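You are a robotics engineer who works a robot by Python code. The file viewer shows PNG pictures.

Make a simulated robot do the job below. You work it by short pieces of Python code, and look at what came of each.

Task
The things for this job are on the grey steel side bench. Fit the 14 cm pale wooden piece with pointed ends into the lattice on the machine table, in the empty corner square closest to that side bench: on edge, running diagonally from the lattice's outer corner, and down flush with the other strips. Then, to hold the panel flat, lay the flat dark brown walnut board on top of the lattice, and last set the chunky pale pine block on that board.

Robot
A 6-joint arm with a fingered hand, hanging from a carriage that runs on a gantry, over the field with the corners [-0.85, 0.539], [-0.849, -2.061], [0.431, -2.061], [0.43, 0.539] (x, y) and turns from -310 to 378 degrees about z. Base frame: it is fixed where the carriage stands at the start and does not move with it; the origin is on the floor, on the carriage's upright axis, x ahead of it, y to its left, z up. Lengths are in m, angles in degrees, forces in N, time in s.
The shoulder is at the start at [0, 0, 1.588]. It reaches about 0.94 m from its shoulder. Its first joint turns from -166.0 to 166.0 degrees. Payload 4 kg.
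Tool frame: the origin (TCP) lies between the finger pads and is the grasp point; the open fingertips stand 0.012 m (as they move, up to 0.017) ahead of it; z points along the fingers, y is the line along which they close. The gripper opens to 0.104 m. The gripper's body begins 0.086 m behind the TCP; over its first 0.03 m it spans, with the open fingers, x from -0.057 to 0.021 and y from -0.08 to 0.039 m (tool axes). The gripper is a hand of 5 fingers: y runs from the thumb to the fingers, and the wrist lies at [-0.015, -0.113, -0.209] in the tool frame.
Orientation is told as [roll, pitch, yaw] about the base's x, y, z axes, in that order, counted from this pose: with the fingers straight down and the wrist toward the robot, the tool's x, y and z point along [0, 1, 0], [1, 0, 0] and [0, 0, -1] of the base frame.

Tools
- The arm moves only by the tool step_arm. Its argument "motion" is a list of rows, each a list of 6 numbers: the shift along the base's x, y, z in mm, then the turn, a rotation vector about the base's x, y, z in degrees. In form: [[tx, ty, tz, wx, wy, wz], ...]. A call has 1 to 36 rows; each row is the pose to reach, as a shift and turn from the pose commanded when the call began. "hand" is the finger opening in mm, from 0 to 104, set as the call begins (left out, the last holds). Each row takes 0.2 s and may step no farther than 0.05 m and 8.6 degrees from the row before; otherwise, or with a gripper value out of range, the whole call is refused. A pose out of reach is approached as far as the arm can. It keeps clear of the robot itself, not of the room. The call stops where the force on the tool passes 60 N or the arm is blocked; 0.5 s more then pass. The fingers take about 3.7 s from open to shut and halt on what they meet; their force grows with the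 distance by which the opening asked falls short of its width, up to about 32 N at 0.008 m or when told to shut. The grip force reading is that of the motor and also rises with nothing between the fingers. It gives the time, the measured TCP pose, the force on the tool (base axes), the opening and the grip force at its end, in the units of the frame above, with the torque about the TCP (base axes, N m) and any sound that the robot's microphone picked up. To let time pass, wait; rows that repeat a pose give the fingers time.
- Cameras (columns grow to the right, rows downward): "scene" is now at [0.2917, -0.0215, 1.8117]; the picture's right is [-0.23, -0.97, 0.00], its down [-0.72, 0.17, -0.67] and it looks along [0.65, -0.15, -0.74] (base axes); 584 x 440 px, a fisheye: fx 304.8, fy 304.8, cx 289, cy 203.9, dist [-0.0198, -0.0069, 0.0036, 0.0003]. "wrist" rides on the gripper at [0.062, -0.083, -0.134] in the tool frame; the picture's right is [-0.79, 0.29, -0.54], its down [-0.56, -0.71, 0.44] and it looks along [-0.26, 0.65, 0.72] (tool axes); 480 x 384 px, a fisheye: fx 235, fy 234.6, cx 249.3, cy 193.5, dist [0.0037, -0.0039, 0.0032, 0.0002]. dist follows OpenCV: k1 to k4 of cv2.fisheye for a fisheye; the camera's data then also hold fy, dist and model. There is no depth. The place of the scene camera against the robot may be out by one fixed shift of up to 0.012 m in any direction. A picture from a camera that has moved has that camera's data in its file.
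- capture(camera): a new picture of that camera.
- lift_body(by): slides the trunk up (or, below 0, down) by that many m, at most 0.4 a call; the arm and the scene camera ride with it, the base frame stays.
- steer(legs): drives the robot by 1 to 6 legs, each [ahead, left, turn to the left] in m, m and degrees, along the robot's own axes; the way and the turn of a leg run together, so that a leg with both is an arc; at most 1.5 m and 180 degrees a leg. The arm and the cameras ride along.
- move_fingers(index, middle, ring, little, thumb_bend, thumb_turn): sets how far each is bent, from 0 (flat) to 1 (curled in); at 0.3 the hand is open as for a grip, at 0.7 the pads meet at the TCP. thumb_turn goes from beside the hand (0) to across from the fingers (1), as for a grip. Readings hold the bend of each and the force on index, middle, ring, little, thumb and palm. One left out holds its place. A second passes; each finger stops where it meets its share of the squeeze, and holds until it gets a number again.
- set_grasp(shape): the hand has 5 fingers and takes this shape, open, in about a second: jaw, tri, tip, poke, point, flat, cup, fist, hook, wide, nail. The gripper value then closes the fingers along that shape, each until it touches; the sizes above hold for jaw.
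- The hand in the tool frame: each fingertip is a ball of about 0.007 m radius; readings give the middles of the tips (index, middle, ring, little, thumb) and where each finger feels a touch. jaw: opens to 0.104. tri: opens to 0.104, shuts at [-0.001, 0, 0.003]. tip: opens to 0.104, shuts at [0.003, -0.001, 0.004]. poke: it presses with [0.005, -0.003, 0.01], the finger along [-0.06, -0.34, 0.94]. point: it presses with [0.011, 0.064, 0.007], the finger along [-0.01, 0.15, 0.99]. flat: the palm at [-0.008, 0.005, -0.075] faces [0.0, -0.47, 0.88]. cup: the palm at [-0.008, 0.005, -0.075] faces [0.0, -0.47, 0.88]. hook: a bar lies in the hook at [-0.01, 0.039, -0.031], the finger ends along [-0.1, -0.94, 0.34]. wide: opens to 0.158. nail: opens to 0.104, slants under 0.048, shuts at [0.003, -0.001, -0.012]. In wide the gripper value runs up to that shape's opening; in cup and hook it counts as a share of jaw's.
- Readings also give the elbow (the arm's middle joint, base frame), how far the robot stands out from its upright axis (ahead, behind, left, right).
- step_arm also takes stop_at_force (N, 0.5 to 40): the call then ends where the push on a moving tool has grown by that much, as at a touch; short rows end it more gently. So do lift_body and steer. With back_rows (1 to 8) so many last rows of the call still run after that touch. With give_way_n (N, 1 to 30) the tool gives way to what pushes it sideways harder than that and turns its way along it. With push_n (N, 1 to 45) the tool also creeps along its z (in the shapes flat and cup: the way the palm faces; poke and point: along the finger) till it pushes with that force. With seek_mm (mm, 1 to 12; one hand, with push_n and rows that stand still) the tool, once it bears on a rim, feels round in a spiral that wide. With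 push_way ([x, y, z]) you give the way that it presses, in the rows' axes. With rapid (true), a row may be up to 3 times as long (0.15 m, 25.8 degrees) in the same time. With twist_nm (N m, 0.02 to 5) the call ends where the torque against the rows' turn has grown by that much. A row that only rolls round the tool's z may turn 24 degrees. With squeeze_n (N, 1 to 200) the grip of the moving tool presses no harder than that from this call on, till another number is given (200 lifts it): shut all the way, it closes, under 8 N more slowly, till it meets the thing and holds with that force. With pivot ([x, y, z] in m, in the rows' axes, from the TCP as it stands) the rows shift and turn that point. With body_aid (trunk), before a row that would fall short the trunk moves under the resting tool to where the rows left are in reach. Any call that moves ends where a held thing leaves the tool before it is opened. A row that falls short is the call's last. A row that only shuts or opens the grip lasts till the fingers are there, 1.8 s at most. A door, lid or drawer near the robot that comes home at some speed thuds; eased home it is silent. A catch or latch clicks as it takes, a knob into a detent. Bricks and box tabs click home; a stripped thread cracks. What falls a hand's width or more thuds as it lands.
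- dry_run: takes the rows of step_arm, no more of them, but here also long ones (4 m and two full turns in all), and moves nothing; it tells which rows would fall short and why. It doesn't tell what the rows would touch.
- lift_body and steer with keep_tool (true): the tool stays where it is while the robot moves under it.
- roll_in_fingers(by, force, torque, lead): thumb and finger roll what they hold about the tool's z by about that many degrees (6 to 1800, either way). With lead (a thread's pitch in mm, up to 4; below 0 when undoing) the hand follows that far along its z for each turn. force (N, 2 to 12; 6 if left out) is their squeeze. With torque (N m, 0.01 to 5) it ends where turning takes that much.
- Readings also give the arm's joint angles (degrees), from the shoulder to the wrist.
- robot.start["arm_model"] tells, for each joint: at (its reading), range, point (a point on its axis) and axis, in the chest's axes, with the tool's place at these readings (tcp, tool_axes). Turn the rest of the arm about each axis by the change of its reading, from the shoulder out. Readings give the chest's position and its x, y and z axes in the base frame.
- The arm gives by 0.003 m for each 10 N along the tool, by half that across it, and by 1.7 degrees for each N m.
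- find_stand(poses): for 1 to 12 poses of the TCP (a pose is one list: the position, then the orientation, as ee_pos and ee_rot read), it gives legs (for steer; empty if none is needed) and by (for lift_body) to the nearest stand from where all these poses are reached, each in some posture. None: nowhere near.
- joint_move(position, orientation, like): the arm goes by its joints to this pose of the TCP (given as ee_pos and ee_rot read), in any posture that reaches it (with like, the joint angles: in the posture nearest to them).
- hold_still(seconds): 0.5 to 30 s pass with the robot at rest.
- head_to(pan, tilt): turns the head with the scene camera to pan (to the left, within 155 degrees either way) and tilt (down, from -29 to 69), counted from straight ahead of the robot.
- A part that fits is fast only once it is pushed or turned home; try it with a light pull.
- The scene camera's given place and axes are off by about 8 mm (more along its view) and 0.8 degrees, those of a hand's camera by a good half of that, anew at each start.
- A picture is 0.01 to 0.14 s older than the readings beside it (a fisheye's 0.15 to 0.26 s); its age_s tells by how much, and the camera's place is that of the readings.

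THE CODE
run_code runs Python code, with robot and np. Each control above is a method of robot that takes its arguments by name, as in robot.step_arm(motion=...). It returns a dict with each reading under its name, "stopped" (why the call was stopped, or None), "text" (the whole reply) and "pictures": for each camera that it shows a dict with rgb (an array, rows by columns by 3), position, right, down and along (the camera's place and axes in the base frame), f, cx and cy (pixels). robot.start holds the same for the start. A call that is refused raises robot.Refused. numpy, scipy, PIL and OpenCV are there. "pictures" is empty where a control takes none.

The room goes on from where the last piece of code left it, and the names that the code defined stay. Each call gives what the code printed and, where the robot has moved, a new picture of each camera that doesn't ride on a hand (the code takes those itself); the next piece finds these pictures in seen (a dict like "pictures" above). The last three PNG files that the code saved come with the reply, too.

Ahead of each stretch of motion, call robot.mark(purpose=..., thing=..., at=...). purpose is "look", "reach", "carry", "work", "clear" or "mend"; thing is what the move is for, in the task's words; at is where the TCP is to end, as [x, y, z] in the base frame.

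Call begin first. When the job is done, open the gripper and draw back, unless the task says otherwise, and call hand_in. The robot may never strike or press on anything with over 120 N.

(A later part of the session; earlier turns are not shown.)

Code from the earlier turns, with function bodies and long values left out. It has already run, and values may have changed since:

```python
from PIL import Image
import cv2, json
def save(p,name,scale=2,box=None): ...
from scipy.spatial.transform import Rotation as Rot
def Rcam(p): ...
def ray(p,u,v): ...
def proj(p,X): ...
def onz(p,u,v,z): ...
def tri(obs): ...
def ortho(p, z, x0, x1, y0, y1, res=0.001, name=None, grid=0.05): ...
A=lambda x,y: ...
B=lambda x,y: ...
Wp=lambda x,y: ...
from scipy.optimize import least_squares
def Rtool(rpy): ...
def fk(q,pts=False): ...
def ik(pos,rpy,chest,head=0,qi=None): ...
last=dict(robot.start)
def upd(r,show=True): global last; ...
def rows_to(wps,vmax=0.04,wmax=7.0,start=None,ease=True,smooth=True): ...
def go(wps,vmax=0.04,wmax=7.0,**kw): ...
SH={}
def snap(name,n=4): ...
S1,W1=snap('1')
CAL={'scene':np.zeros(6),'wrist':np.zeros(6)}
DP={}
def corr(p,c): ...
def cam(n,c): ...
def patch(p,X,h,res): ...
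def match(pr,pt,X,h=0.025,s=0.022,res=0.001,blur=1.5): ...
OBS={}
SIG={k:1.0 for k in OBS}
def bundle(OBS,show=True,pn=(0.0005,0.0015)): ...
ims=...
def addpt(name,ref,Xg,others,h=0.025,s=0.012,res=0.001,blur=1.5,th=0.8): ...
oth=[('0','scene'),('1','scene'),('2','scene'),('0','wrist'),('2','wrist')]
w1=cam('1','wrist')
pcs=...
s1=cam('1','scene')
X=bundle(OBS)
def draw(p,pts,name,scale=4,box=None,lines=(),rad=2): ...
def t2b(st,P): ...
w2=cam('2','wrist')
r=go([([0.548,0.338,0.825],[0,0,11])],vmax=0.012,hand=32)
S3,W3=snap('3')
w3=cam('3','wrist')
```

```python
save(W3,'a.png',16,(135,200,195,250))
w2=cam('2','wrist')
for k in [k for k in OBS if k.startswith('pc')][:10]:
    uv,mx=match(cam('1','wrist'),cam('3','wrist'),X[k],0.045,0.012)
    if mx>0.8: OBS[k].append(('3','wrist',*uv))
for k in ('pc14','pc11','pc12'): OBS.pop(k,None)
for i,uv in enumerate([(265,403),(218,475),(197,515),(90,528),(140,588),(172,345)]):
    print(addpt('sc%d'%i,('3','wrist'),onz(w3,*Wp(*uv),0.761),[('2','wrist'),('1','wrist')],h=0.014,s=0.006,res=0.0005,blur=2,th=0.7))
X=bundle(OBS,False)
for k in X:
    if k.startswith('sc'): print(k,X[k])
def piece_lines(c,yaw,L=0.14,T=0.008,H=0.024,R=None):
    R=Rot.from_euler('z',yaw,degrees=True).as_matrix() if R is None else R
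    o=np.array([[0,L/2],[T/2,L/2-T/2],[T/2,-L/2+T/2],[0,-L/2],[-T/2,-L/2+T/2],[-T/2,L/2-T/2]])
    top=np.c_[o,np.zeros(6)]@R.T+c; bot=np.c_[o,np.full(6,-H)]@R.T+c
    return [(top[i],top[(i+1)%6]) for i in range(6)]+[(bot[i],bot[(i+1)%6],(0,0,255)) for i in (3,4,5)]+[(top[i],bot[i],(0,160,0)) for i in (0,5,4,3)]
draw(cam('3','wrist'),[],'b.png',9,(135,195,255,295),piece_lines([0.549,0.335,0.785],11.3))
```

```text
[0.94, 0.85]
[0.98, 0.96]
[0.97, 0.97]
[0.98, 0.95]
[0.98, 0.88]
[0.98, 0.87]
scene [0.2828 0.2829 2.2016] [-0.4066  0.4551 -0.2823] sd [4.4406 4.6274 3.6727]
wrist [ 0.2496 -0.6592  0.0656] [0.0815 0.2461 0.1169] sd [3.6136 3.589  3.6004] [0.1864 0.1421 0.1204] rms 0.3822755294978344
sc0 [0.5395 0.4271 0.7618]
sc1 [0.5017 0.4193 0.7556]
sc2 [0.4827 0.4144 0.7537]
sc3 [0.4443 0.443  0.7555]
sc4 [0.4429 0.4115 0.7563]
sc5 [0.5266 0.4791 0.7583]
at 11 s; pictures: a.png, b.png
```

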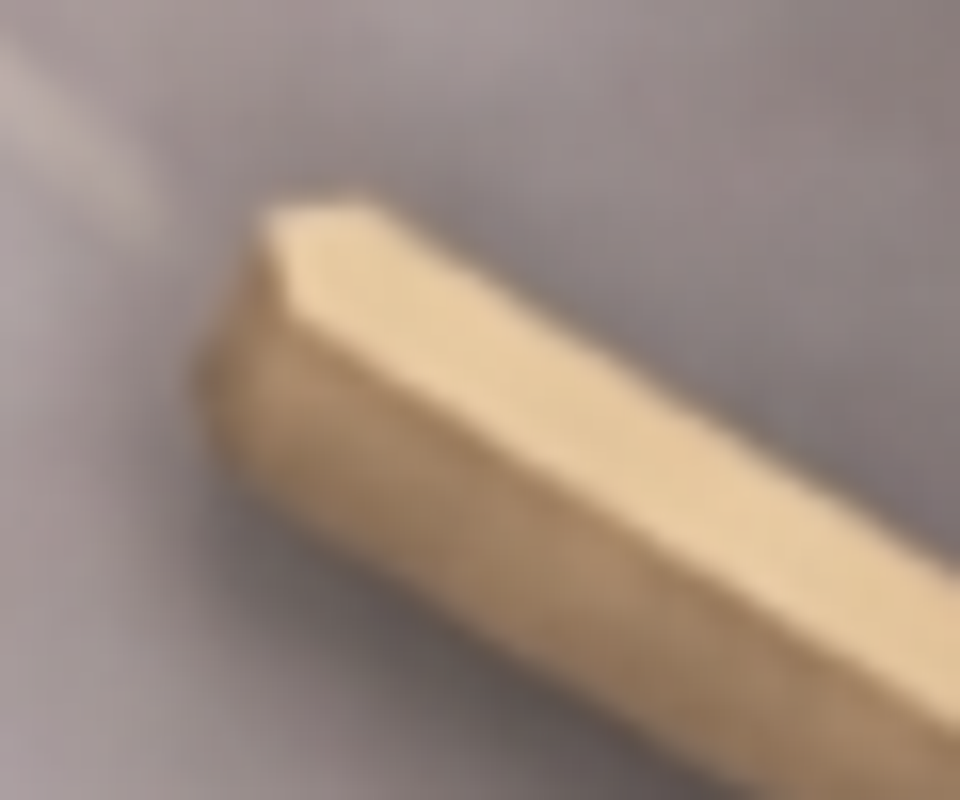

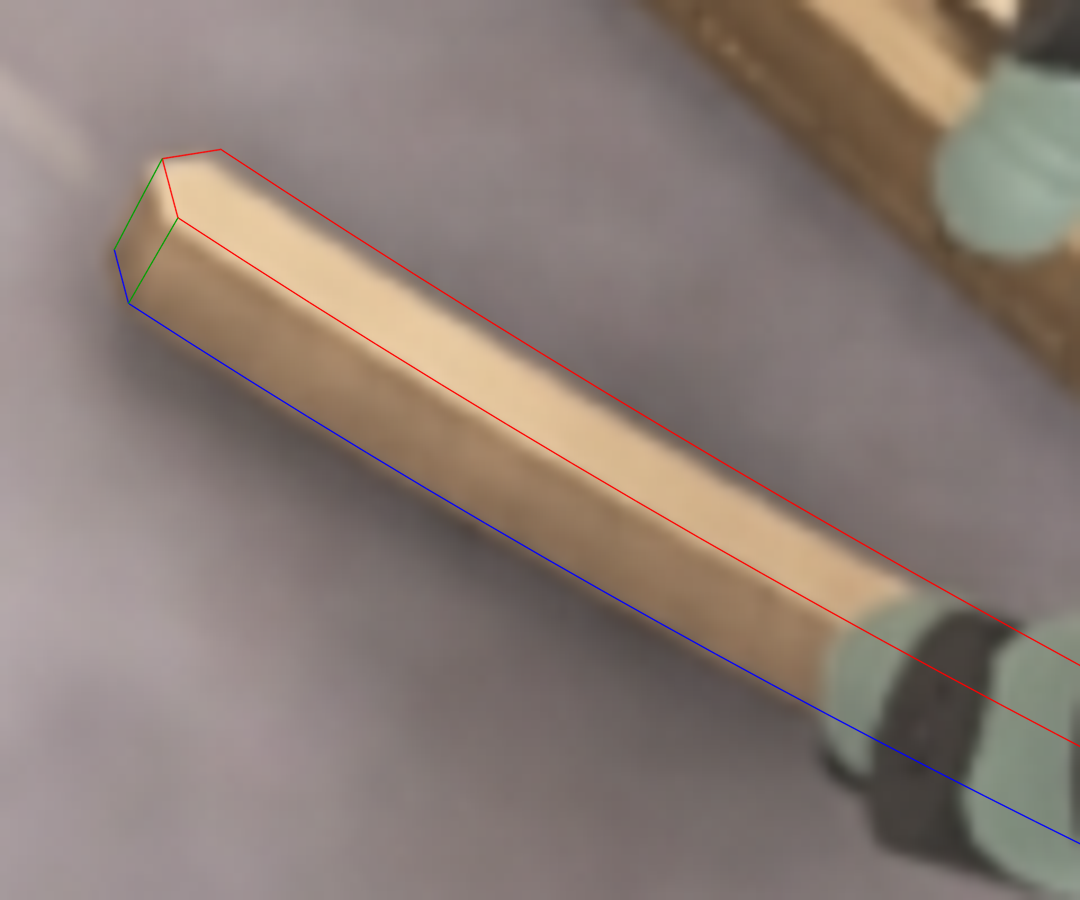

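```python
from scipy.ndimage import map_coordinates, gaussian_filter1d
def edge_pts(p,a,b,toward,n=15,sr=2.5,chan=(1,0,0),pol=1,ming=2.0):
    # edge along a-b; the feature rises (pol=1) toward the 3D direction 'toward'
    g=p['rgb'].astype(float)@np.array(chan,float); out=[]
    a=np.array(a,float); b=np.array(b,float); d=(b-a)/np.linalg.norm(b-a)
    for P in np.linspace(a,b,n):
        u=proj(p,P); t=proj(p,P+d*1e-4)-u; t/=np.linalg.norm(t); nn=np.array([-t[1],t[0]])
        if nn@(proj(p,P+np.array(toward)*1e-4)-u)<0: nn=-nn
        s=np.arange(-sr-1,sr+1.01,0.1)
        pr=np.mean([map_coordinates(g,(u+k*t+s[:,None]*nn).T[::-1],order=1) for k in np.linspace(-1.5,1.5,7)],0)
        gr=gaussian_filter1d(pr,5,order=1,mode='nearest')*10*pol
        i=np.argmax(gr[10:-10])+10
        if 10<i<len(s)-11 and gr[i]>ming: out.append(u+s[i]*nn)
    return np.array(out).reshape(-1,2)
def rays(p,uv): return np.array([ray(p,*q) for q in uv]).reshape(-1,3)
def lres(o,D,a,b,f=235):
    n=np.cross(np.array(a)-o,np.array(b)-o); n/=np.linalg.norm(n); return D@n*f
def pw(x,P): return np.array(P)@Rot.from_euler('z',x[3],degrees=True).as_matrix().T+x[:3]
def pedges(x,y0,y1):
    T,H=x[4],x[5]
    return [(pw(x,[T/2,y0,0]),pw(x,[T/2,y1,0]),[-1,0,0],(1,0,0)),(pw(x,[-T/2,y0,0]),pw(x,[-T/2,y1,0]),[1,0,0],(1,0,0)),(pw(x,[-T/2,y0,-H]),pw(x,[-T/2,y1,-H]),[1,0,0],(1,0,0))]
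x=np.array([0.5485,0.335,0.785,11.3,0.0075,0.024]); E=[]
for n,y0,y1 in [('2',-0.04,0.06),('3',-0.005,0.06),('1',-0.06,0.06)]:
    p=cam(n,'wrist')
    for j,(a,b,tw,ch) in enumerate(pedges(x,y0,y1)[:2 if n=='1' else 3]):
        e=edge_pts(p,a,b,tw,chan=ch); E.append((p['position'],rays(p,e),j)); print(n,j,len(e))
tips=[('3',135+262/16-.5,200+213/16-.5,1),('2',120+67/5-.5,140+467/5-.5,1),('1',*Wp(239,538),1),('1',*Wp(360,603),-1)]
def f(z):
    ed=pedges(z,-0.05,0.05)
    return np.concatenate([lres(o,D,*ed[j][:2]) for o,D,j in E]+[proj(cam(n,'wrist'),pw(z,[0,s*z[6]/2,0]))-[u,v] for n,u,v,s in tips])
r=least_squares(f,np.r_[x,0.14],loss='soft_l1',f_scale=0.3); print(r.x,np.std(r.fun))
```

```text
2 0 15
2 1 15
2 2 15
3 0 15
3 1 15
3 2 15
1 0 15
1 1 15
[ 0.5487  0.3354  0.7832 11.5359  0.0073  0.0231  0.1405] 0.1607245391394512
at 11 s; pictures: none, as the robot has not moved
```

```python
robot.mark(purpose='reach',thing='14 cm pale wooden piece with pointed ends',at=[0.5475,0.336,0.778])
r=go([([0.5472,0.3362,0.778],[0,0,11.5])],vmax=0.012)
S4,W4=snap('4')
draw(cam('4','wrist'),t2b(last,last['fingertips']),'a.png',6,(140,150,320,310),piece_lines([0.5487,0.3354,0.7832],11.5,0.1405,0.0073,0.0235))
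```

```text
{'stopped': None, 't': 13.0, 'ee_pos': [0.5485, 0.3365, 0.777], 'ee_rot': [0.1, -0.1, 11.6], 'force': [0.9, -0.6, -0.2], 'wrist_torque': [0.01, 0.0, 0.0], 'width': 0.032, 'grip_force': 0.0, 'finger forces': [0.0, 0.1, 0.0, 0.0, 0.1, 0.1], 'joint angles': [-37.7, 28.9, 0.0, 60.4, 25.6, -52.3, 0.6], 'chest position': [-0.0001, 0.0001, 1.338]}
at 13 s; pictures: scene, a.png
```

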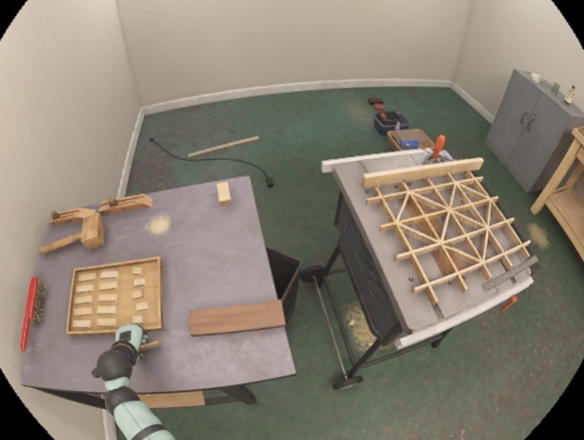

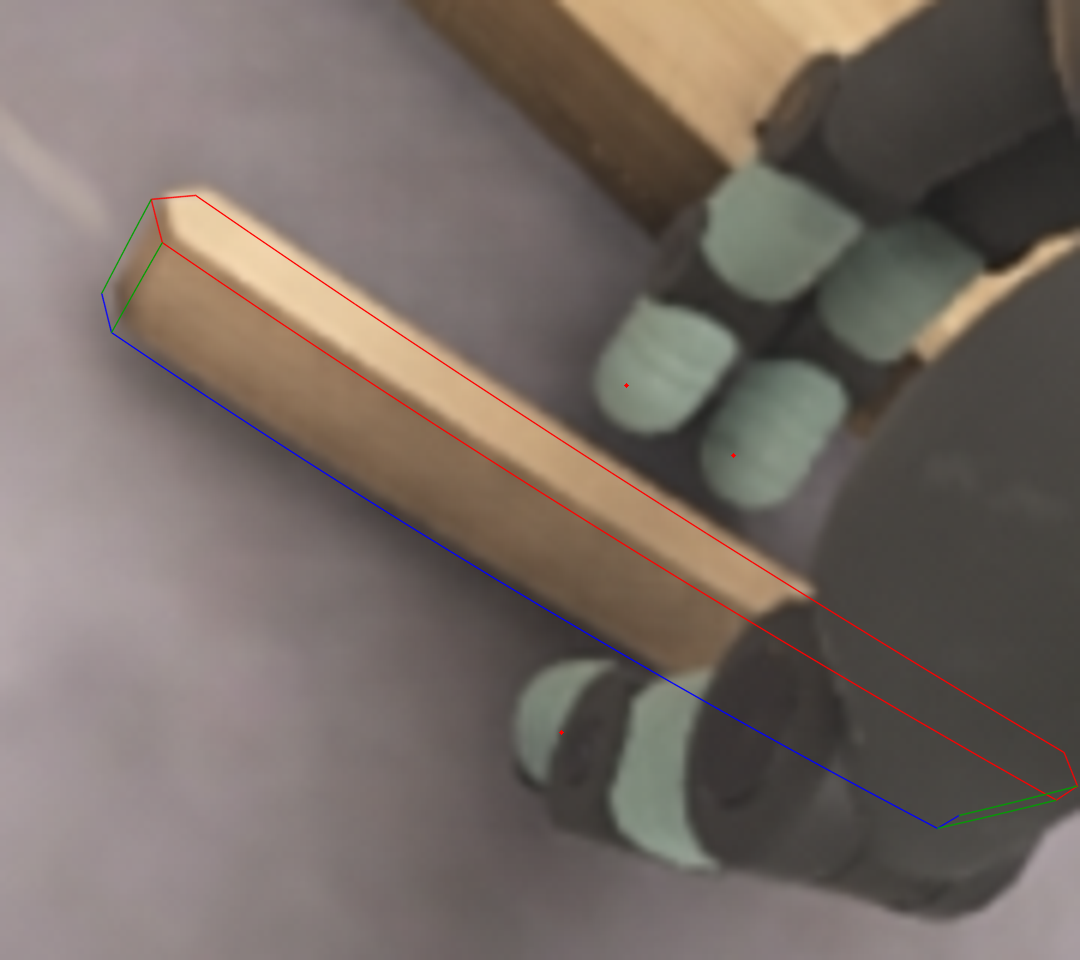

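```python
r=upd(robot.step_arm(motion=[[0]*6],hand=0,squeeze_n=18)); print(r['text'])
S5,W5=snap('5')
draw(cam('5','wrist'),t2b(last,last['fingertips']),'a.png',6,(140,150,320,310),piece_lines([0.5487,0.3354,0.7832],11.5,0.1405,0.0073,0.0235))
```

```text
{'stopped': None, 't': 15.1, 'ee_pos': [0.5481, 0.3367, 0.7769], 'ee_rot': [0.1, -0.1, 11.6], 'force': [0.2, -0.3, -1.0], 'wrist_torque': [0.01, 0.0, 0.03], 'width': 0.0018, 'grip_force': 17.8, 'finger forces': [8.6, 8.0, 0.0, 0.0, 16.5, 0.0], 'joint angles': [-37.8, 28.9, 0.0, 60.5, 25.6, -52.3, 0.6], 'chest position': [-0.0002, 0.0002, 1.338]}
t: 15.1
ee_pos: [0.5481, 0.3367, 0.7769]
ee_rot: [0.1, -0.1, 11.6]
force: [0.2, -0.3, -1.0]
mean force: [0.06, -0.09, 0.06]
wrist_torque: [0.01, 0.0, 0.03]
width: 0.0018
grip_force: 17.8
shape: tri
bend: [0.7, 0.7, 0.99, 0.99, 0.67, 1.0]
finger forces: [8.6, 8.0, 0.0, 0.0, 16.5, 0.0]
fingertips: [[0.0065, 0.0071, 0.0038], [-0.0102, 0.0046, 0.0041], [-0.0255, -0.0075, -0.061], [-0.042, -0.0104, -0.0659], [0.0005, -0.0096, 0.0031]]
touch: [[0.0055, 0.0013, 0.0042], [-0.0101, 0.0024, 0.004], -, -, [0.0004, -0.0055, 0.0027]]
joint angles: [-37.8, 28.9, 0.0, 60.5, 25.6, -52.3, 0.6]
elbow: [0.1685, 0.1283, 1.0302]
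joints allow a turn about the tool's z of: [30.0, -60.0]
trunk travel left (down, up): [-0.288, 0.31]
robot x, y, heading: [0.0038, 0.0044, -0.4]
stands out: [0.597, 0.099, 0.393, 0.099]
chest position: [-0.0002, 0.0002, 1.338]
chest axes: [[1.0, 0.0, 0.0], [0.0, 1.0, 0.0], [0.0, 0.0, 1.0]]
head pan, tilt: [-13.2, 47.8]
at 15 s; pictures: scene, a.png
```

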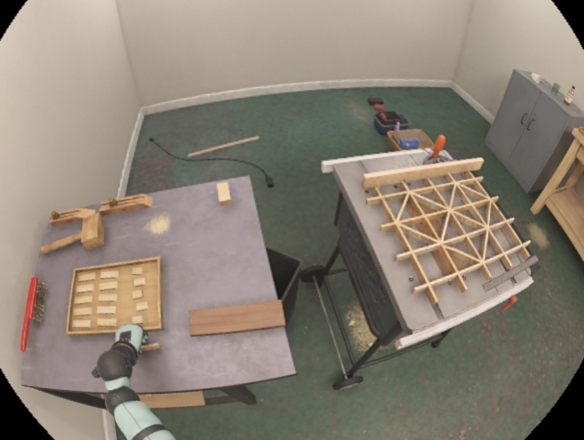

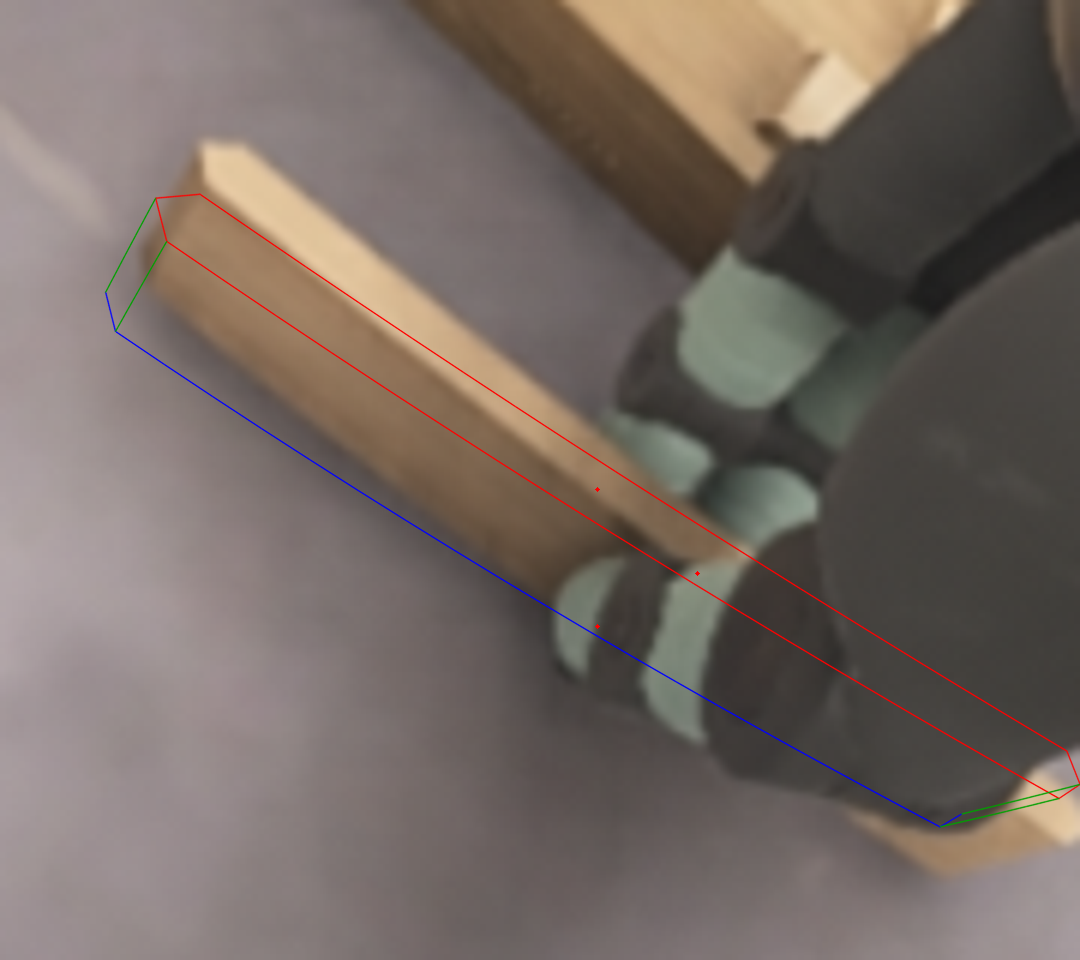

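```python
PL,PT_,PH=0.1405,0.0073,0.0235
def PR(x): return Rot.from_euler('xyz',x[3:6],degrees=True).as_matrix()
def pw6(x,P): return np.array(P)@PR(x).T+x[:3]
def pe6(far=True):
    L,T,H=PL,PT_,PH
    e=[([T/2,0.018,0],[T/2,0.063,0],[-1,0,0],15),([-T/2,0.005,0],[-T/2,0.063,0],[1,0,0],15),([-T/2,0.012,-H],[-T/2,0.06,-H],[1,0,0],15),
       ([T*0.2,L/2-T*0.2,0],[T*0.3,L/2-T*0.3,0],[0,-1,0],4),([-T*0.2,L/2-T*0.2,0],[-T*0.3,L/2-T*0.3,0],[0,-1,0],4)]
    if far: e+=[([-T/2,-0.0635,0],[-T/2,-0.0655,0],[1,0,0],4),([-T/2,-0.055,-H],[-T/2,-0.063,-H],[1,0,0],5)]
    return e
def fit_piece(p,x,edges,prior=None,it=3,sr=3):
    x=np.array(x,float); xi=x.copy()
    for k in range(it):
        E=[rays(p,edge_pts(p,pw6(x,a),pw6(x,b),PR(x)@tw,n=n,sr=sr if k==0 else 1.5)) for a,b,tw,n in edges]
        def f(z):
            r=[lres(p['position'],D,pw6(z,e[0]),pw6(z,e[1]))/0.2 for D,e in zip(E,edges)]
            return np.concatenate(r+[(z-xi)/(np.array([.01,.01,.01,10,10,10]) if prior is None else np.array(prior))])
        r=least_squares(f,x,loss='soft_l1',x_scale=[.001]*3+[1]*3); x=r.x
    print('piece',x,'n',[len(D) for D in E],'rms',np.std(r.fun)*0.2,'sd',np.sqrt(np.diag(np.linalg.inv(r.jac.T@r.jac))))
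    return x
x4=fit_piece(cam('4','wrist'),[0.5497,0.3345,0.7832,0,0,11.5],pe6(False),prior=[.01,.01,.001,.1,.1,10])
x5=fit_piece(cam('5','wrist'),[0.548,0.3345,0.7832,0,0,3.5],pe6(),prior=[.01,.01,.01,10,10,10])
draw(cam('5','wrist'),[],'a.png',6,(150,160,340,310),piece_lines(x5[:3],0,PL,PT_,PH,PR(x5)))
save(W5,'b.png',6,(150,160,340,310))
```

```text
piece [ 0.55    0.3349  0.7837 -0.0038  0.0243 11.4502] n [15, 15, 15, 4, 4] rms 0.06123129307707362 sd [0.0003 0.0001 0.0004 0.0997 0.0951 0.1025]
piece [ 0.5493  0.3356  0.7847 -0.5246  3.1106  4.9289] n [15, 15, 15, 4, 4, 4, 5] rms 0.07923162989273812 sd [0.0006 0.0002 0.0008 0.6085 0.2787 0.4211]
at 15 s; pictures: a.png, b.png
```

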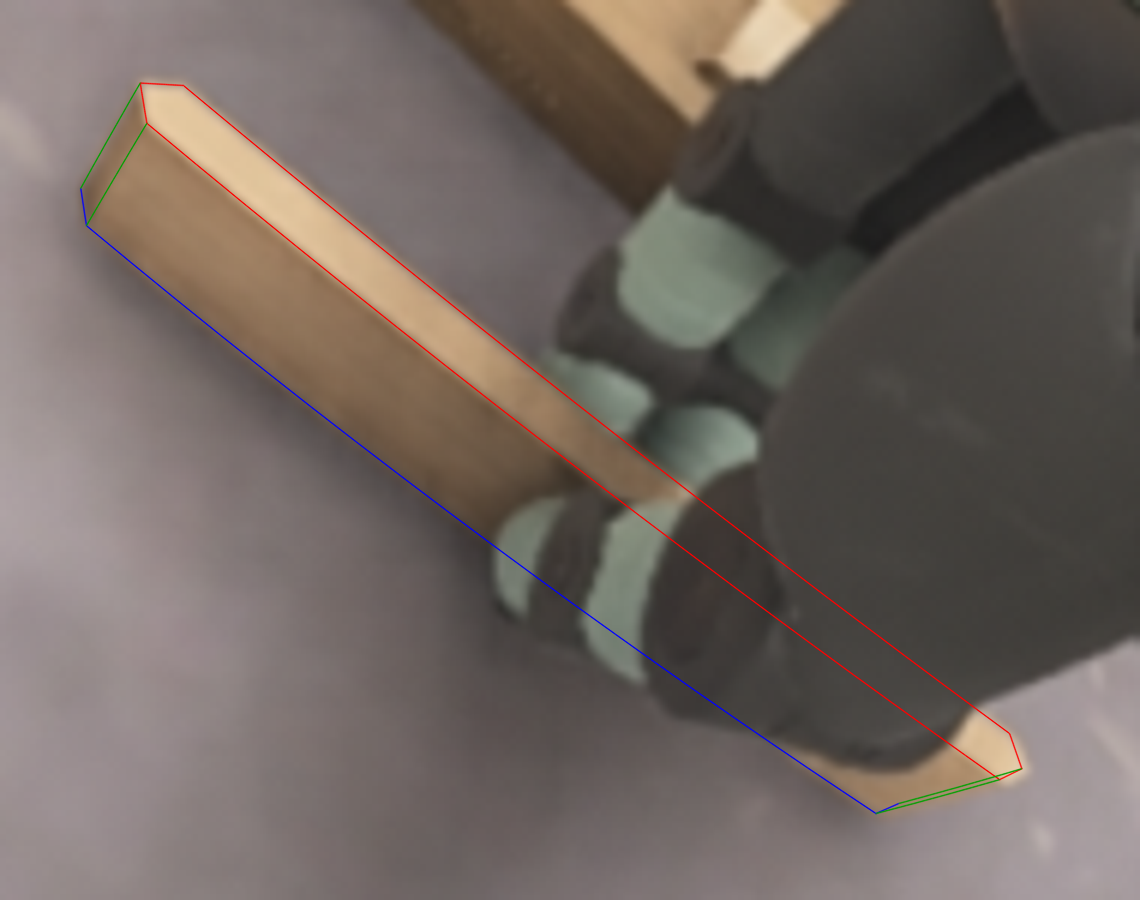

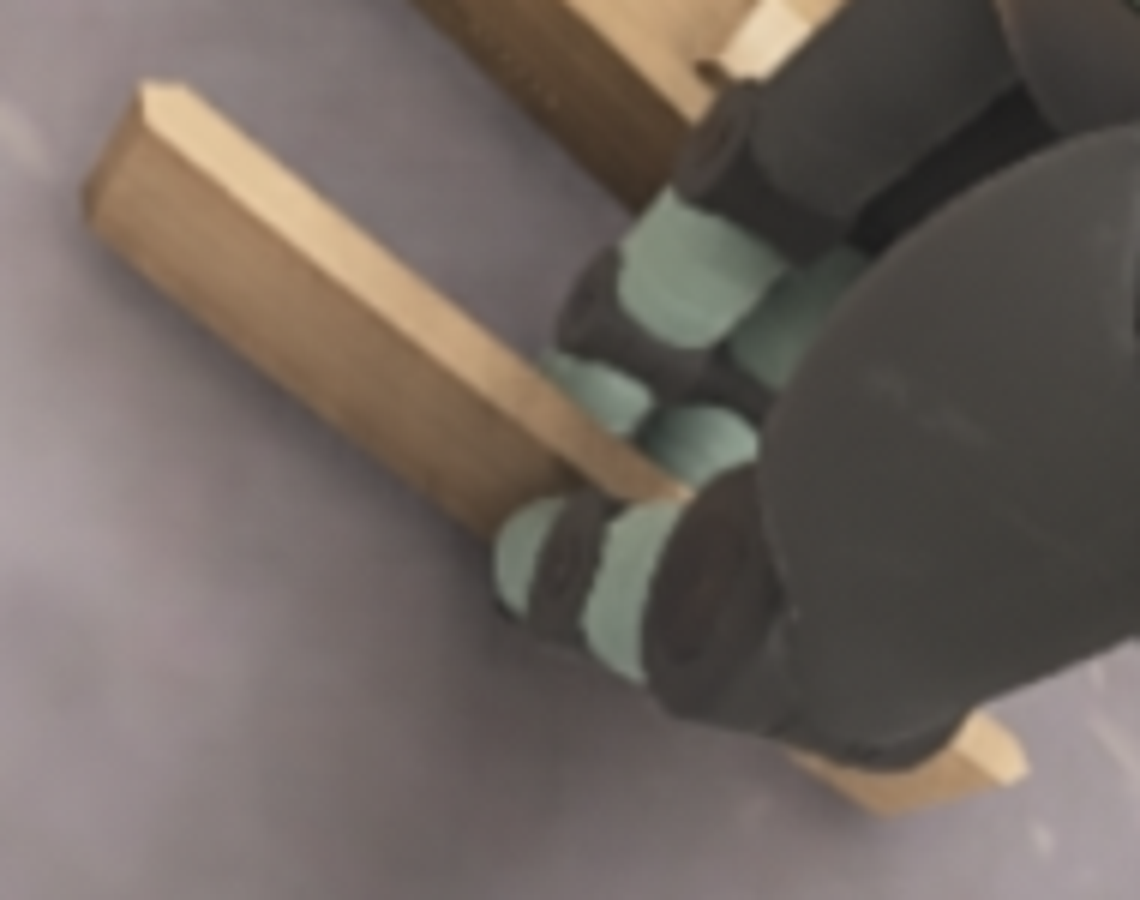

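```python
qn=np.array(last['joint angles'])
for ch in ([0.0,-0.86,1.338],[0.05,-0.8,1.338],[0.03,-0.7,1.338],[0.0,-0.6,1.338],[0.05,-0.6,1.45],[0.1,-0.55,1.45],[0.05,-0.7,1.45],[0.05,-0.8,1.45]):
    print(ch)
    for z in (0.97,0.92,0.875): print('  ',z,*ik([0.581,-0.519,z],[0,-3,51],np.array(ch),0,qn))
    print('   board',*ik([0.69,-0.68,0.90],[0,0,0],np.array(ch),0,qn))
```

```text
[0.0, -0.86, 1.338]
   0.97 [-17.5  44.1   0.   69.7 -62.8 -66.5  33.8] 0.0
   0.92 [-18.5  39.5   0.   67.6 -49.7 -63.1  20.4] 0.0
   0.875 [-19.5  36.9   0.   63.4 -40.  -58.4  10.3] 0.0
   board [-19.3  42.4   0.   58.6  26.1 -63.2  -8. ] 0.0
[0.05, -0.8, 1.338]
   0.97 [ -30.5   38.6    0.    87.7   84.  -101.6 -100.6] 0.0826
   0.92 [-11.9  32.4   0.   83.3 -73.8 -65.1  40.4] 0.0
   0.875 [-12.9  27.8   0.   80.6 -59.1 -62.5  25. ] 0.0
   board [-15.6  31.5   0.   78.6  30.8 -71.6 -16.9] 0.0
[0.03, -0.7, 1.338]
   0.97 [ -18.3   37.1    0.    88.8   84.  -109.7 -110.4] 0.0362
   0.92 [  0.2  33.1   0.   82.3 -84.  -59.8  40.1] 0.0254
   0.875 [  0.   29.6   0.   78.6 -73.9 -58.7  27.9] 0.0
   board [ -0.7  31.5   0.   77.9   1.4 -72.4  -0.8] 0.0
[0.0, -0.6, 1.338]
   0.97 [  -6.7   40.5    0.    81.9   84.  -115.  -120.9] 0.0466
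   0.92 [  -7.5   38.8    0.    79.1   84.  -112.9 -122.6] 0.1728
   0.875 [ 11.4  35.2   0.   68.5 -79.3 -54.6  21.3] 0.0
   board [ 11.7  38.6   0.   65.4 -17.9 -66.6   7.2] 0.0
[0.05, -0.6, 1.45]
   0.97 [ 12.6  26.9   0.   80.2 -84.  -54.7  26.1] 0.0176
   0.92 [ 12.3  24.1   0.   74.1 -72.8 -53.1  12.1] 0.0
   0.875 [ 11.7  22.4   0.   67.3 -62.4 -49.9  -0.4] 0.0
   board [ 12.1  28.3   0.   63.4 -12.6 -54.7   0.6] 0.0
[0.1, -0.55, 1.45]
   0.97 [ 19.7  16.3   0.   93.6 -84.  -52.8  22.5] 0.1576
   0.92 [ 20.7  18.5   0.   83.1 -84.  -52.3  16.7] 0.0265
   0.875 [ 20.6  17.1   0.   75.8 -75.  -50.8   4.4] 0.0
   board [ 20.5  22.3   0.   73.1 -23.5 -58.    3.6] 0.0
[0.05, -0.7, 1.45]
   0.97 [ -0.   25.7   0.   81.9 -72.8 -58.5  26.7] 0.0
   0.92 [ -0.9  22.3   0.   76.4 -59.4 -55.1  11.8] 0.0
   0.875 [ -1.9  21.    0.   69.6 -49.6 -50.4   0.7] 0.0
   board [ -0.6  26.4   0.   66.5   0.7 -55.9  -0.1] 0.0
[0.05, -0.8, 1.45]
   0.97 [-13.3  26.5   0.   79.2 -54.3 -61.   19.9] 0.0
   0.92 [-14.5  24.1   0.   73.1 -42.5 -55.6   7.6] 0.0
   0.875 [-15.5  23.6   0.   65.5 -34.9 -49.2  -0.8] 0.0
   board [-13.3  28.8   0.   62.7  13.7 -54.4  -0.6] 0.0
at 15 s; pictures: none, as the robot has not moved
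```

```python
x5=fit_piece(cam('5','wrist'),[0.549,0.3356,0.7839,0,3,4.7],pe6(),prior=[.01,.01,.0003,.1,10,10])
robot.mark(purpose='carry',thing='14 cm pale wooden piece with pointed ends',at=[0.581,-0.519,0.877])
wps=[([0.548,0.336,0.83],[0.1,-0.1,11.6]),([0.578,0.295,0.96],[2.2,-2.2,51])]
print(ik(*wps[1],np.array([0,0,1.338]),0,qn))
wps[1]=(wps[1][0],[0,-3,51])
print(robot.dry_run(motion=rows_to(wps,0.03,6))['text'])
r=go(wps,0.03,6); print(r['fingertips'])
S6,W6=snap('6')
save(W6,'w.png',2)
```

```text
piece [ 0.5498  0.3356  0.7839 -0.0106  3.2882  5.2789] n [15, 15, 15, 4, 4, 4, 5] rms 0.08039425577614448 sd [0.0002 0.0001 0.0003 0.099  0.1719 0.0797]
(array([-11.9,  43.6,   0. ,  70. , -73.8, -63.9,  40.8]), 0.0)
every row is in reach
fingertips at the last pose, as now bent (base frame): [[0.578, 0.305, 0.955], [0.589, 0.293, 0.955], [0.592, 0.271, 1.02], [0.602, 0.259, 1.025], [0.572, 0.288, 0.956]]
{'stopped': None, 't': 17.8, 'ee_pos': [0.5764, 0.295, 0.9579], 'ee_rot': [-0.1, -2.6, 50.9], 'force': [0.6, -0.5, 0.3], 'wrist_torque': [-0.02, 0.0, 0.06], 'width': 0.0015, 'grip_force': 18.0, 'finger forces': [8.7, 8.0, 0.0, 0.0, 16.7, 0.1], 'joint angles': [-12.6, 41.8, 0.0, 72.9, -71.4, -65.3, 38.3], 'chest position': [-0.0003, 0.0003, 1.338]}
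[[0.0065, 0.0071, 0.0038], [-0.0102, 0.0046, 0.0041], [-0.0279, -0.0059, -0.0651], [-0.0438, -0.0067, -0.071], [0.0005, -0.0096, 0.0031]]
at 18 s; pictures: scene, w.png
```

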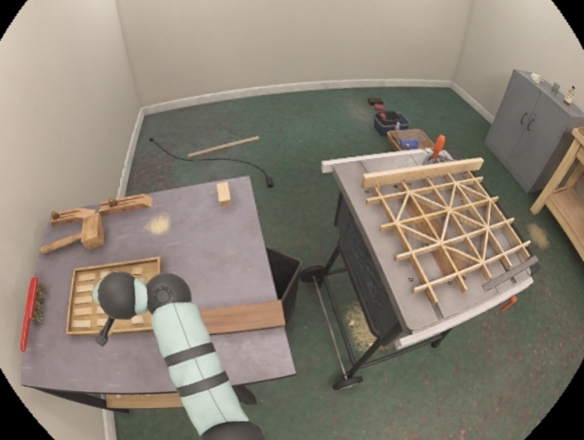

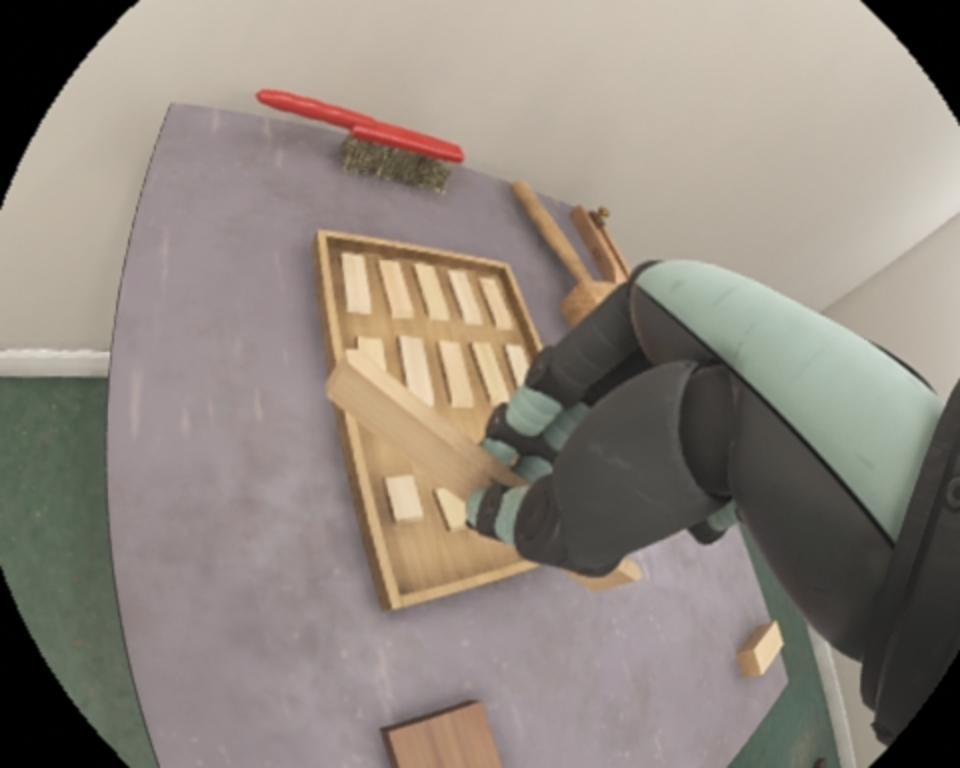

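```python
r=upd(robot.steer(legs=[[0.0,-0.80,0]])); print(r['text'])
S7,W7=snap('7')
save(W7,'w.png',2)
ortho(cam('7','wrist'),0.883,0.45,0.9,-0.8,-0.38,0.0004,'b.png',0.05);
```

```text
{'stopped': None, 't': 22.2, 'ee_pos': [0.5774, -0.4975, 0.9585], 'ee_rot': [0.0, -2.6, 50.9], 'force': [0.1, -0.2, 0.1], 'wrist_torque': [0.01, -0.01, -0.02], 'width': 0.0015, 'grip_force': 18.4, 'finger forces': [8.7, 7.9, 0.0, 0.1, 16.7, 0.1], 'joint angles': [-12.6, 41.9, 0.0, 72.8, -71.3, -65.2, 38.1], 'chest position': [0.0001, -0.7922, 1.3389]}
t: 22.2
ee_pos: [0.5774, -0.4975, 0.9585]
ee_rot: [0.0, -2.6, 50.9]
force: [0.1, -0.2, 0.1]
wrist_torque: [0.01, -0.01, -0.02]
width: 0.0015
grip_force: 18.4
shape: tri
bend: [0.7, 0.7, 1.0, 1.0, 0.68, 1.0]
finger forces: [8.7, 7.9, 0.0, 0.1, 16.7, 0.1]
fingertips: [[0.0065, 0.0071, 0.0038], [-0.0102, 0.0046, 0.0041], [-0.0279, -0.0059, -0.0651], [-0.0438, -0.0067, -0.071], [0.0005, -0.0096, 0.0031]]
touch: [[0.0061, 0.0028, 0.0042], [-0.0093, 0.0003, 0.0042], -, -, [0.0004, -0.0052, 0.0029]]
joint angles: [-12.6, 41.9, 0.0, 72.8, -71.3, -65.2, 38.1]
elbow: [0.2735, -0.7319, 1.0851]
trunk travel left (down, up): [-0.288, 0.31]
robot x, y, heading: [0.0014, -0.7933, 0.2]
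stands out: [0.638, 0.094, 0.335, 0.094]
chest position: [0.0001, -0.7922, 1.3389]
chest axes: [[1.0, -0.0001, 0.0], [0.0001, 1.0, -0.0001], [0.0, 0.0001, 1.0]]
head pan, tilt: [-13.2, 47.8]
at 22 s; pictures: scene, w.png, b.png
```

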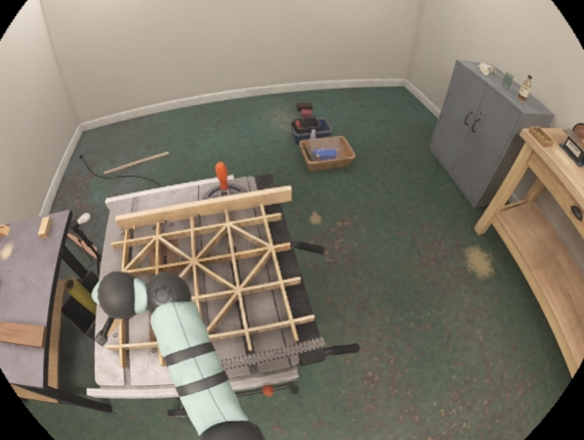

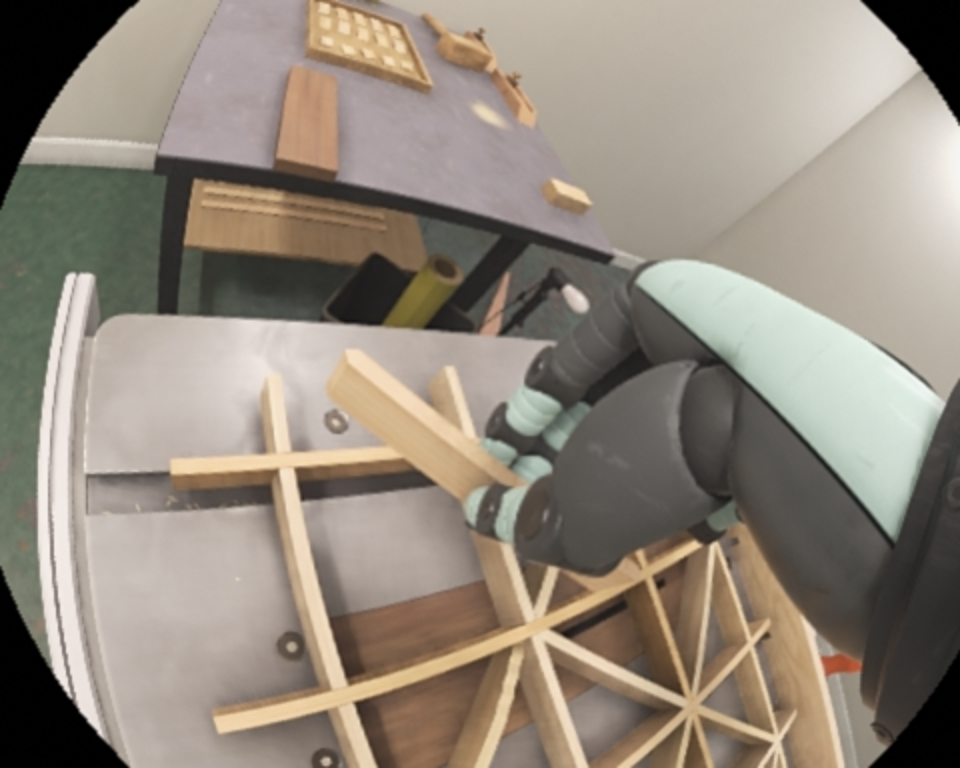

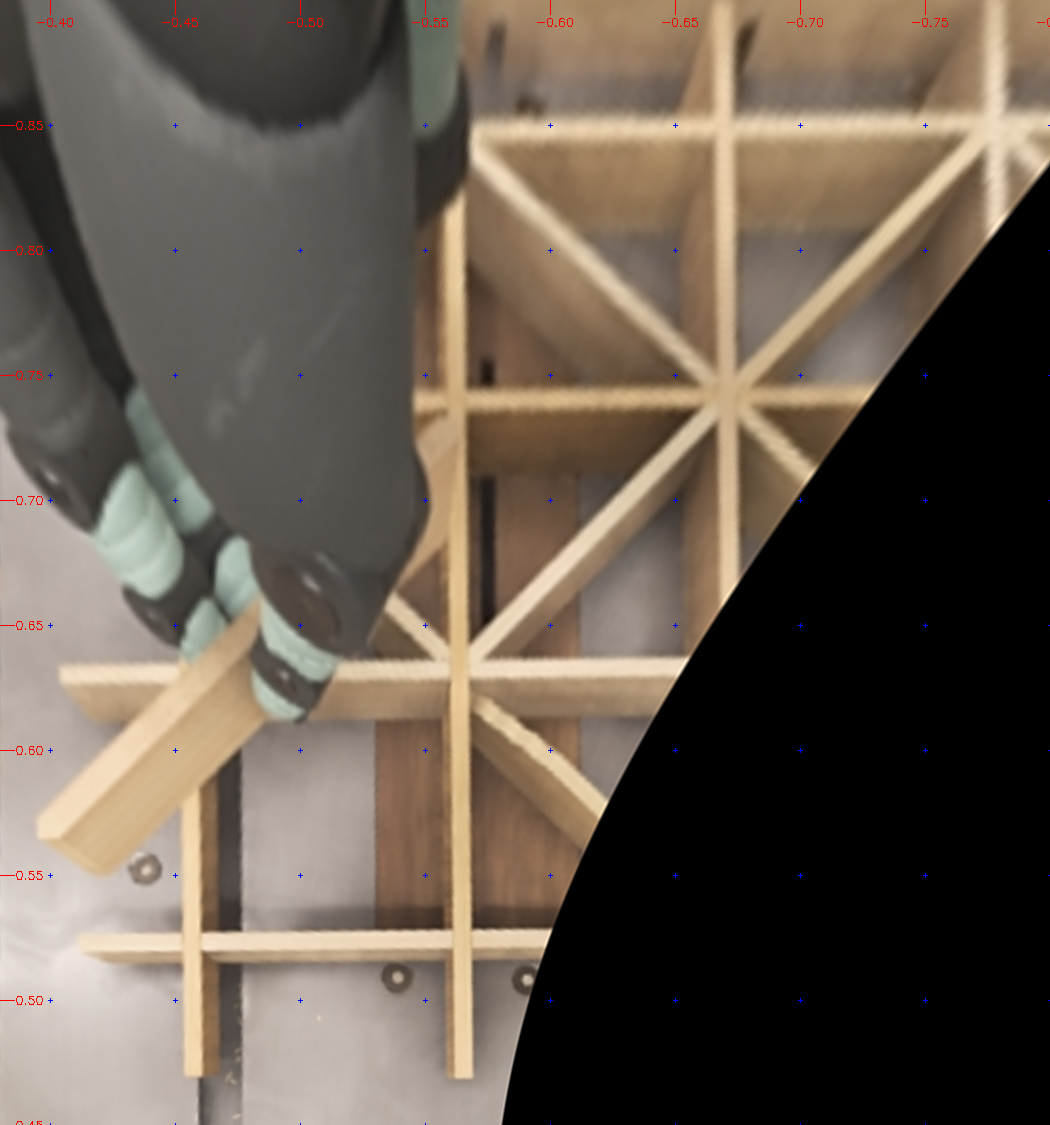

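```python
# lattice frame: origin = outer corner node (top), +x away, -y along the long side
def lat_edges(P,T):
    e=[]
    def xs(j,a,b,n=12):
        for s in (1,-1): e.append(([a,-j*P+s*T/2,0],[b,-j*P+s*T/2,0],[0,-s,0],n))
    def ys(i,a,b,n=12):
        for s in (1,-1): e.append(([i*P+s*T/2,a,0],[i*P+s*T/2,b,0],[-s,0,0],n))
    xs(0,-0.045,-0.012);xs(0,0.01,0.095);xs(1,-0.045,-0.012);xs(1,0.01,0.085);xs(1,0.125,0.2);xs(2,0.15,0.195);xs(2,0.24,0.3)
    ys(0,0.04,0.01);ys(0,-0.014,-0.095);ys(0,-0.118,-0.135,5);ys(1,0.04,0.012);ys(1,-0.015,-0.093);ys(1,-0.125,-0.18);ys(2,-0.12,-0.195)
    return e
def handmask(p):
    m=np.zeros(p['rgb'].shape[:2],np.uint8)
    cv2.fillPoly(m,[(np.array([(322,392),(345,344),(362,346),(478,432),(490,402),(525,375),(540,342),(635,258),(960,258),(960,768),(860,720),(740,535),(700,550),(660,550),(645,565),(645,583),(592,595),(565,575),(520,565),(465,530),(458,505)])//2).astype(np.int32)],1)
    m|=(p['rgb'].max(2)<12).astype(np.uint8)
    return cv2.dilate(m,np.ones((7,7),np.uint8))
def lat_obs(p,x,P,T,sr):
    m=handmask(p); E=[]
    for a,b,tw,n in lat_edges(P,T):
        e=edge_pts(p,pw6(x,a),pw6(x,b),PR(x)@tw,n=n,sr=sr,chan=(0.6,0.4,0),ming=4)
        e=np.array([q for q in e if 3<q[0]<476 and 3<q[1]<380 and not m[int(q[1]),int(q[0])]]).reshape(-1,2); E.append(rays(p,e))
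    return E
def fit_lat(p,x,P=0.1073,T=0.0073,prior=(.01,.01,.01,1,1,5),verbose=False):
    x=np.r_[x[:6],T]; xi=x.copy()
    for sr in (3,2,1.5):
        E=lat_obs(p,x,P,x[6],sr)
        def f(z): return np.concatenate([lres(p['position'],D,pw6(z,e[0]),pw6(z,e[1]))/0.25 for D,e in zip(E,lat_edges(P,z[6]))]+[(z-xi)[:6]/np.array(prior)])
        r=least_squares(f,x,loss='soft_l1',x_scale=[.001]*3+[1]*3+[.001]); x=r.x
    print('lat',x,'rms',np.std(r.fun)*.25,'sd',np.sqrt(np.diag(np.linalg.inv(r.jac.T@r.jac))))
    if verbose: print([(len(D),round(float(np.mean(lres(p['position'],D,pw6(x,e[0]),pw6(x,e[1])))),2)) for D,e in zip(E,lat_edges(P,x[6])) if len(D)])
    return x
def lat_lines(x,P=0.1073,col=(0,120,255)):
    T=x[6]; L=[]
    for k in range(3):
        for s in(1,-1):
            L+=[(pw6(x,[-.05,-k*P+s*T/2,0]),pw6(x,[.3,-k*P+s*T/2,0]),col),(pw6(x,[k*P+s*T/2,.05,0]),pw6(x,[k*P+s*T/2,-.25,0]),col)]
    return L
def to_cam(p,x): return Rcam(p).T@(x[:3]-p['position']),Rcam(p).T@PR(x)
def from_cam(p,tR): return np.r_[Rcam(p)@tR[0]+p['position'],Rot.from_matrix(Rcam(p)@tR[1]).as_euler('xyz',degrees=True)]
pin=to_cam(cam('5','wrist'),x5)
w7=cam('7','wrist')
l7=fit_lat(w7,[0.5235,-0.4565,0.883,0,0,0.7],verbose=True)
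x7=from_cam(w7,pin); print(x7)
draw(w7,[],'a.png',5,(100,165,340,384),lat_lines(l7)+piece_lines(x7[:3],0,PL,PT_,PH,PR(x7)))
```

```text
lat [ 0.5231 -0.4572  0.8842 -0.2552  0.1816  0.5418  0.0073] rms 0.1023900846159608 sd [0.     0.     0.0001 0.0464 0.0424 0.016  0.    ]
[(12, 0.05), (12, -0.02), (5, -0.06), (6, -0.11), (12, 0.07), (12, -0.01), (12, -0.02), (12, 0.01), (4, -0.22), (6, -0.01), (12, -0.03), (12, 0.1), (12, -0.01), (12, 0.0), (12, 0.01), (12, -0.11), (12, 0.04), (12, -0.01), (5, -0.03), (5, -0.01), (9, 0.02), (6, 0.06), (3, -0.09), (3, 0.04), (12, 0.01), (12, 0.08), (12, -0.13), (12, 0.12)]
[ 0.5783 -0.4981  0.9657  0.0792  0.6712 44.6329]
at 22 s; pictures: a.png
```

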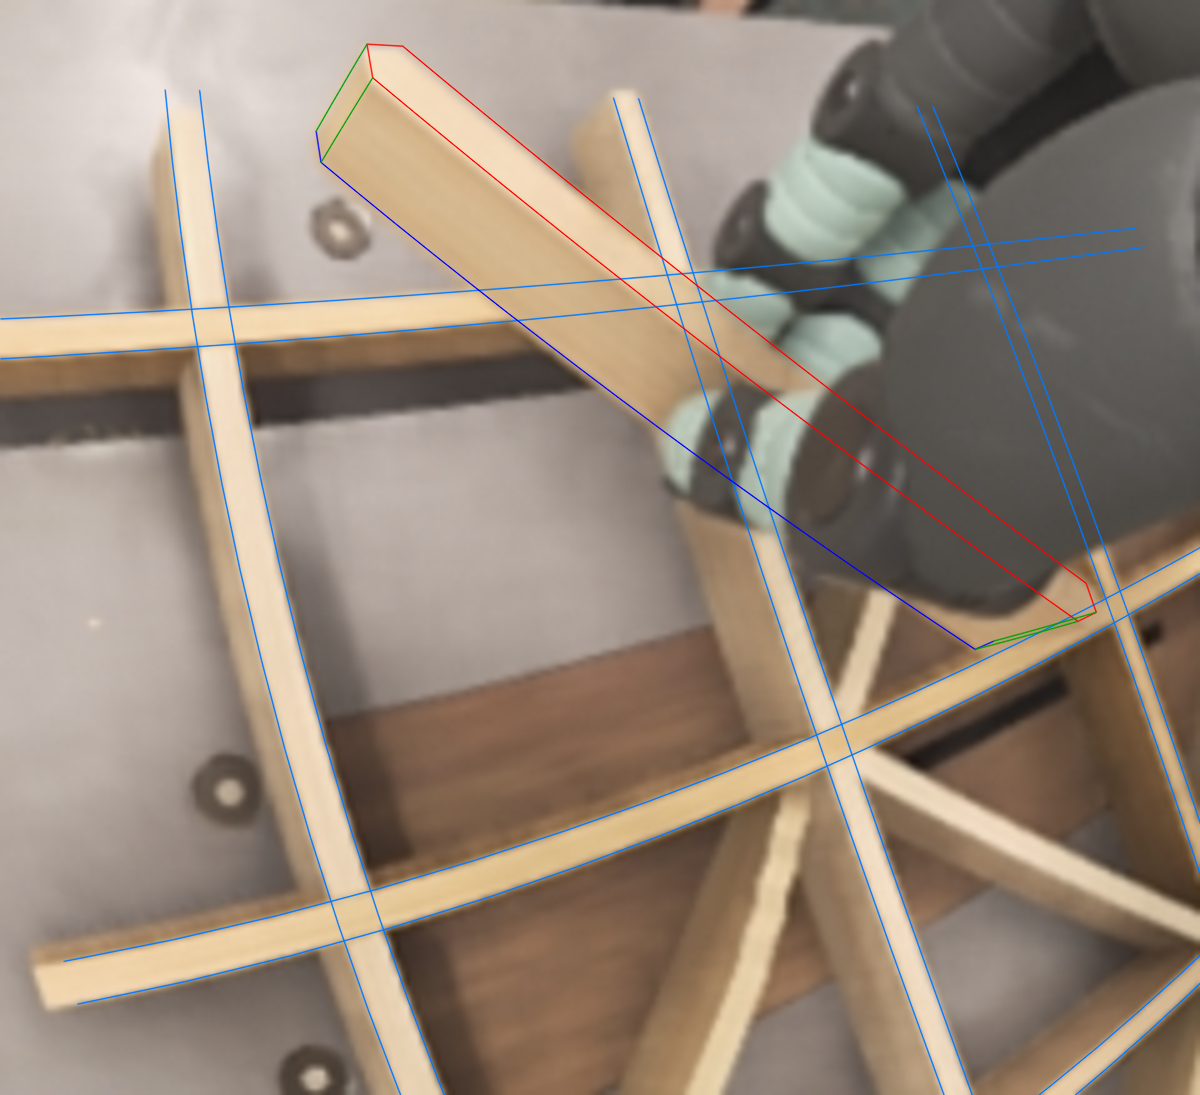

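```python
LP=0.1073
def slot(l,h,P=None):
    P=P or LP
    return pw6(l,[P/2,-P/2,h]),PR(l)@Rot.from_euler('z',45,degrees=True).as_matrix()
def rel(l,x,P=None):
    c,R=slot(l,0,P); return np.r_[R.T@(x[:3]-c)*1000,Rot.from_matrix(R.T@PR(x)).as_euler('xyz',degrees=True)]
def delta(l,x,h):
    c,R=slot(l,h); dR=R@PR(x).T; tcp=np.array(last['ee_pos'])
    return np.r_[(c+dR@(tcp-x[:3])-tcp)*1000,Rot.from_matrix(dR).as_rotvec(degrees=True)]
def ease(d,n):
    t=np.arange(1,n+1)/n; s=3*t**2-2*t**3
    return np.round(s[:,None]*np.array(d)[None],3).tolist()
d=delta(l7,x7,PH+0.008); print(d)
r=upd(robot.step_arm(motion=ease(d,6)))
S8,W8=snap('8'); w8=cam('8','wrist')
l8=fit_lat(w8,l7); l8=fit_lat(w8,l8,verbose=True)
x8=from_cam(w8,pin); print(rel(l8,x8))
draw(w8,[],'a.png',5,(100,150,340,370),lat_lines(l8)+piece_lines(x8[:3],0,PL,PT_,PH,PR(x8)))
```

```text
[ -0.828  -12.0103 -49.9872   0.164   -0.3487   0.9103]
{'stopped': None, 't': 23.8, 'ee_pos': [0.5776, -0.5107, 0.9085], 'ee_rot': [-0.3, -3.3, 52.1], 'force': [0.0, -0.9, 0.1], 'wrist_torque': [0.04, 0.01, 0.02], 'width': 0.0015, 'grip_force': 18.9, 'finger forces': [8.7, 7.8, 0.0, 0.0, 16.8, 0.0], 'joint angles': [-11.7, 36.6, 0.0, 71.4, -60.8, -61.5, 24.5], 'chest position': [0.0002, -0.7926, 1.3389]}
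lat [ 0.5234 -0.4567  0.8842  0.2799  0.0579  0.9471  0.0072] rms 0.11995159445240208 sd [0.     0.     0.0001 0.0315 0.0315 0.015  0.    ]
lat [ 0.5234 -0.4567  0.8842  0.2801  0.0594  0.947   0.0072] rms 0.11984475483477686 sd [0.     0.     0.0001 0.0316 0.0315 0.015  0.    ]
[(12, 0.07), (12, -0.06), (7, -0.23), (4, -0.05), (12, 0.12), (12, -0.03), (12, -0.01), (12, -0.04), (1, -0.0), (12, -0.07), (12, 0.07), (12, 0.03), (12, 0.07), (12, 0.07), (12, -0.14), (12, -0.06), (12, 0.04), (5, -0.04), (5, -0.04), (12, -0.04), (12, 0.13), (12, -0.03), (12, 0.12), (11, -0.09), (11, 0.14)]
[-0.9478 -0.749  31.0817 -0.245   0.1863 -0.3095]
at 24 s; pictures: scene, a.png
```

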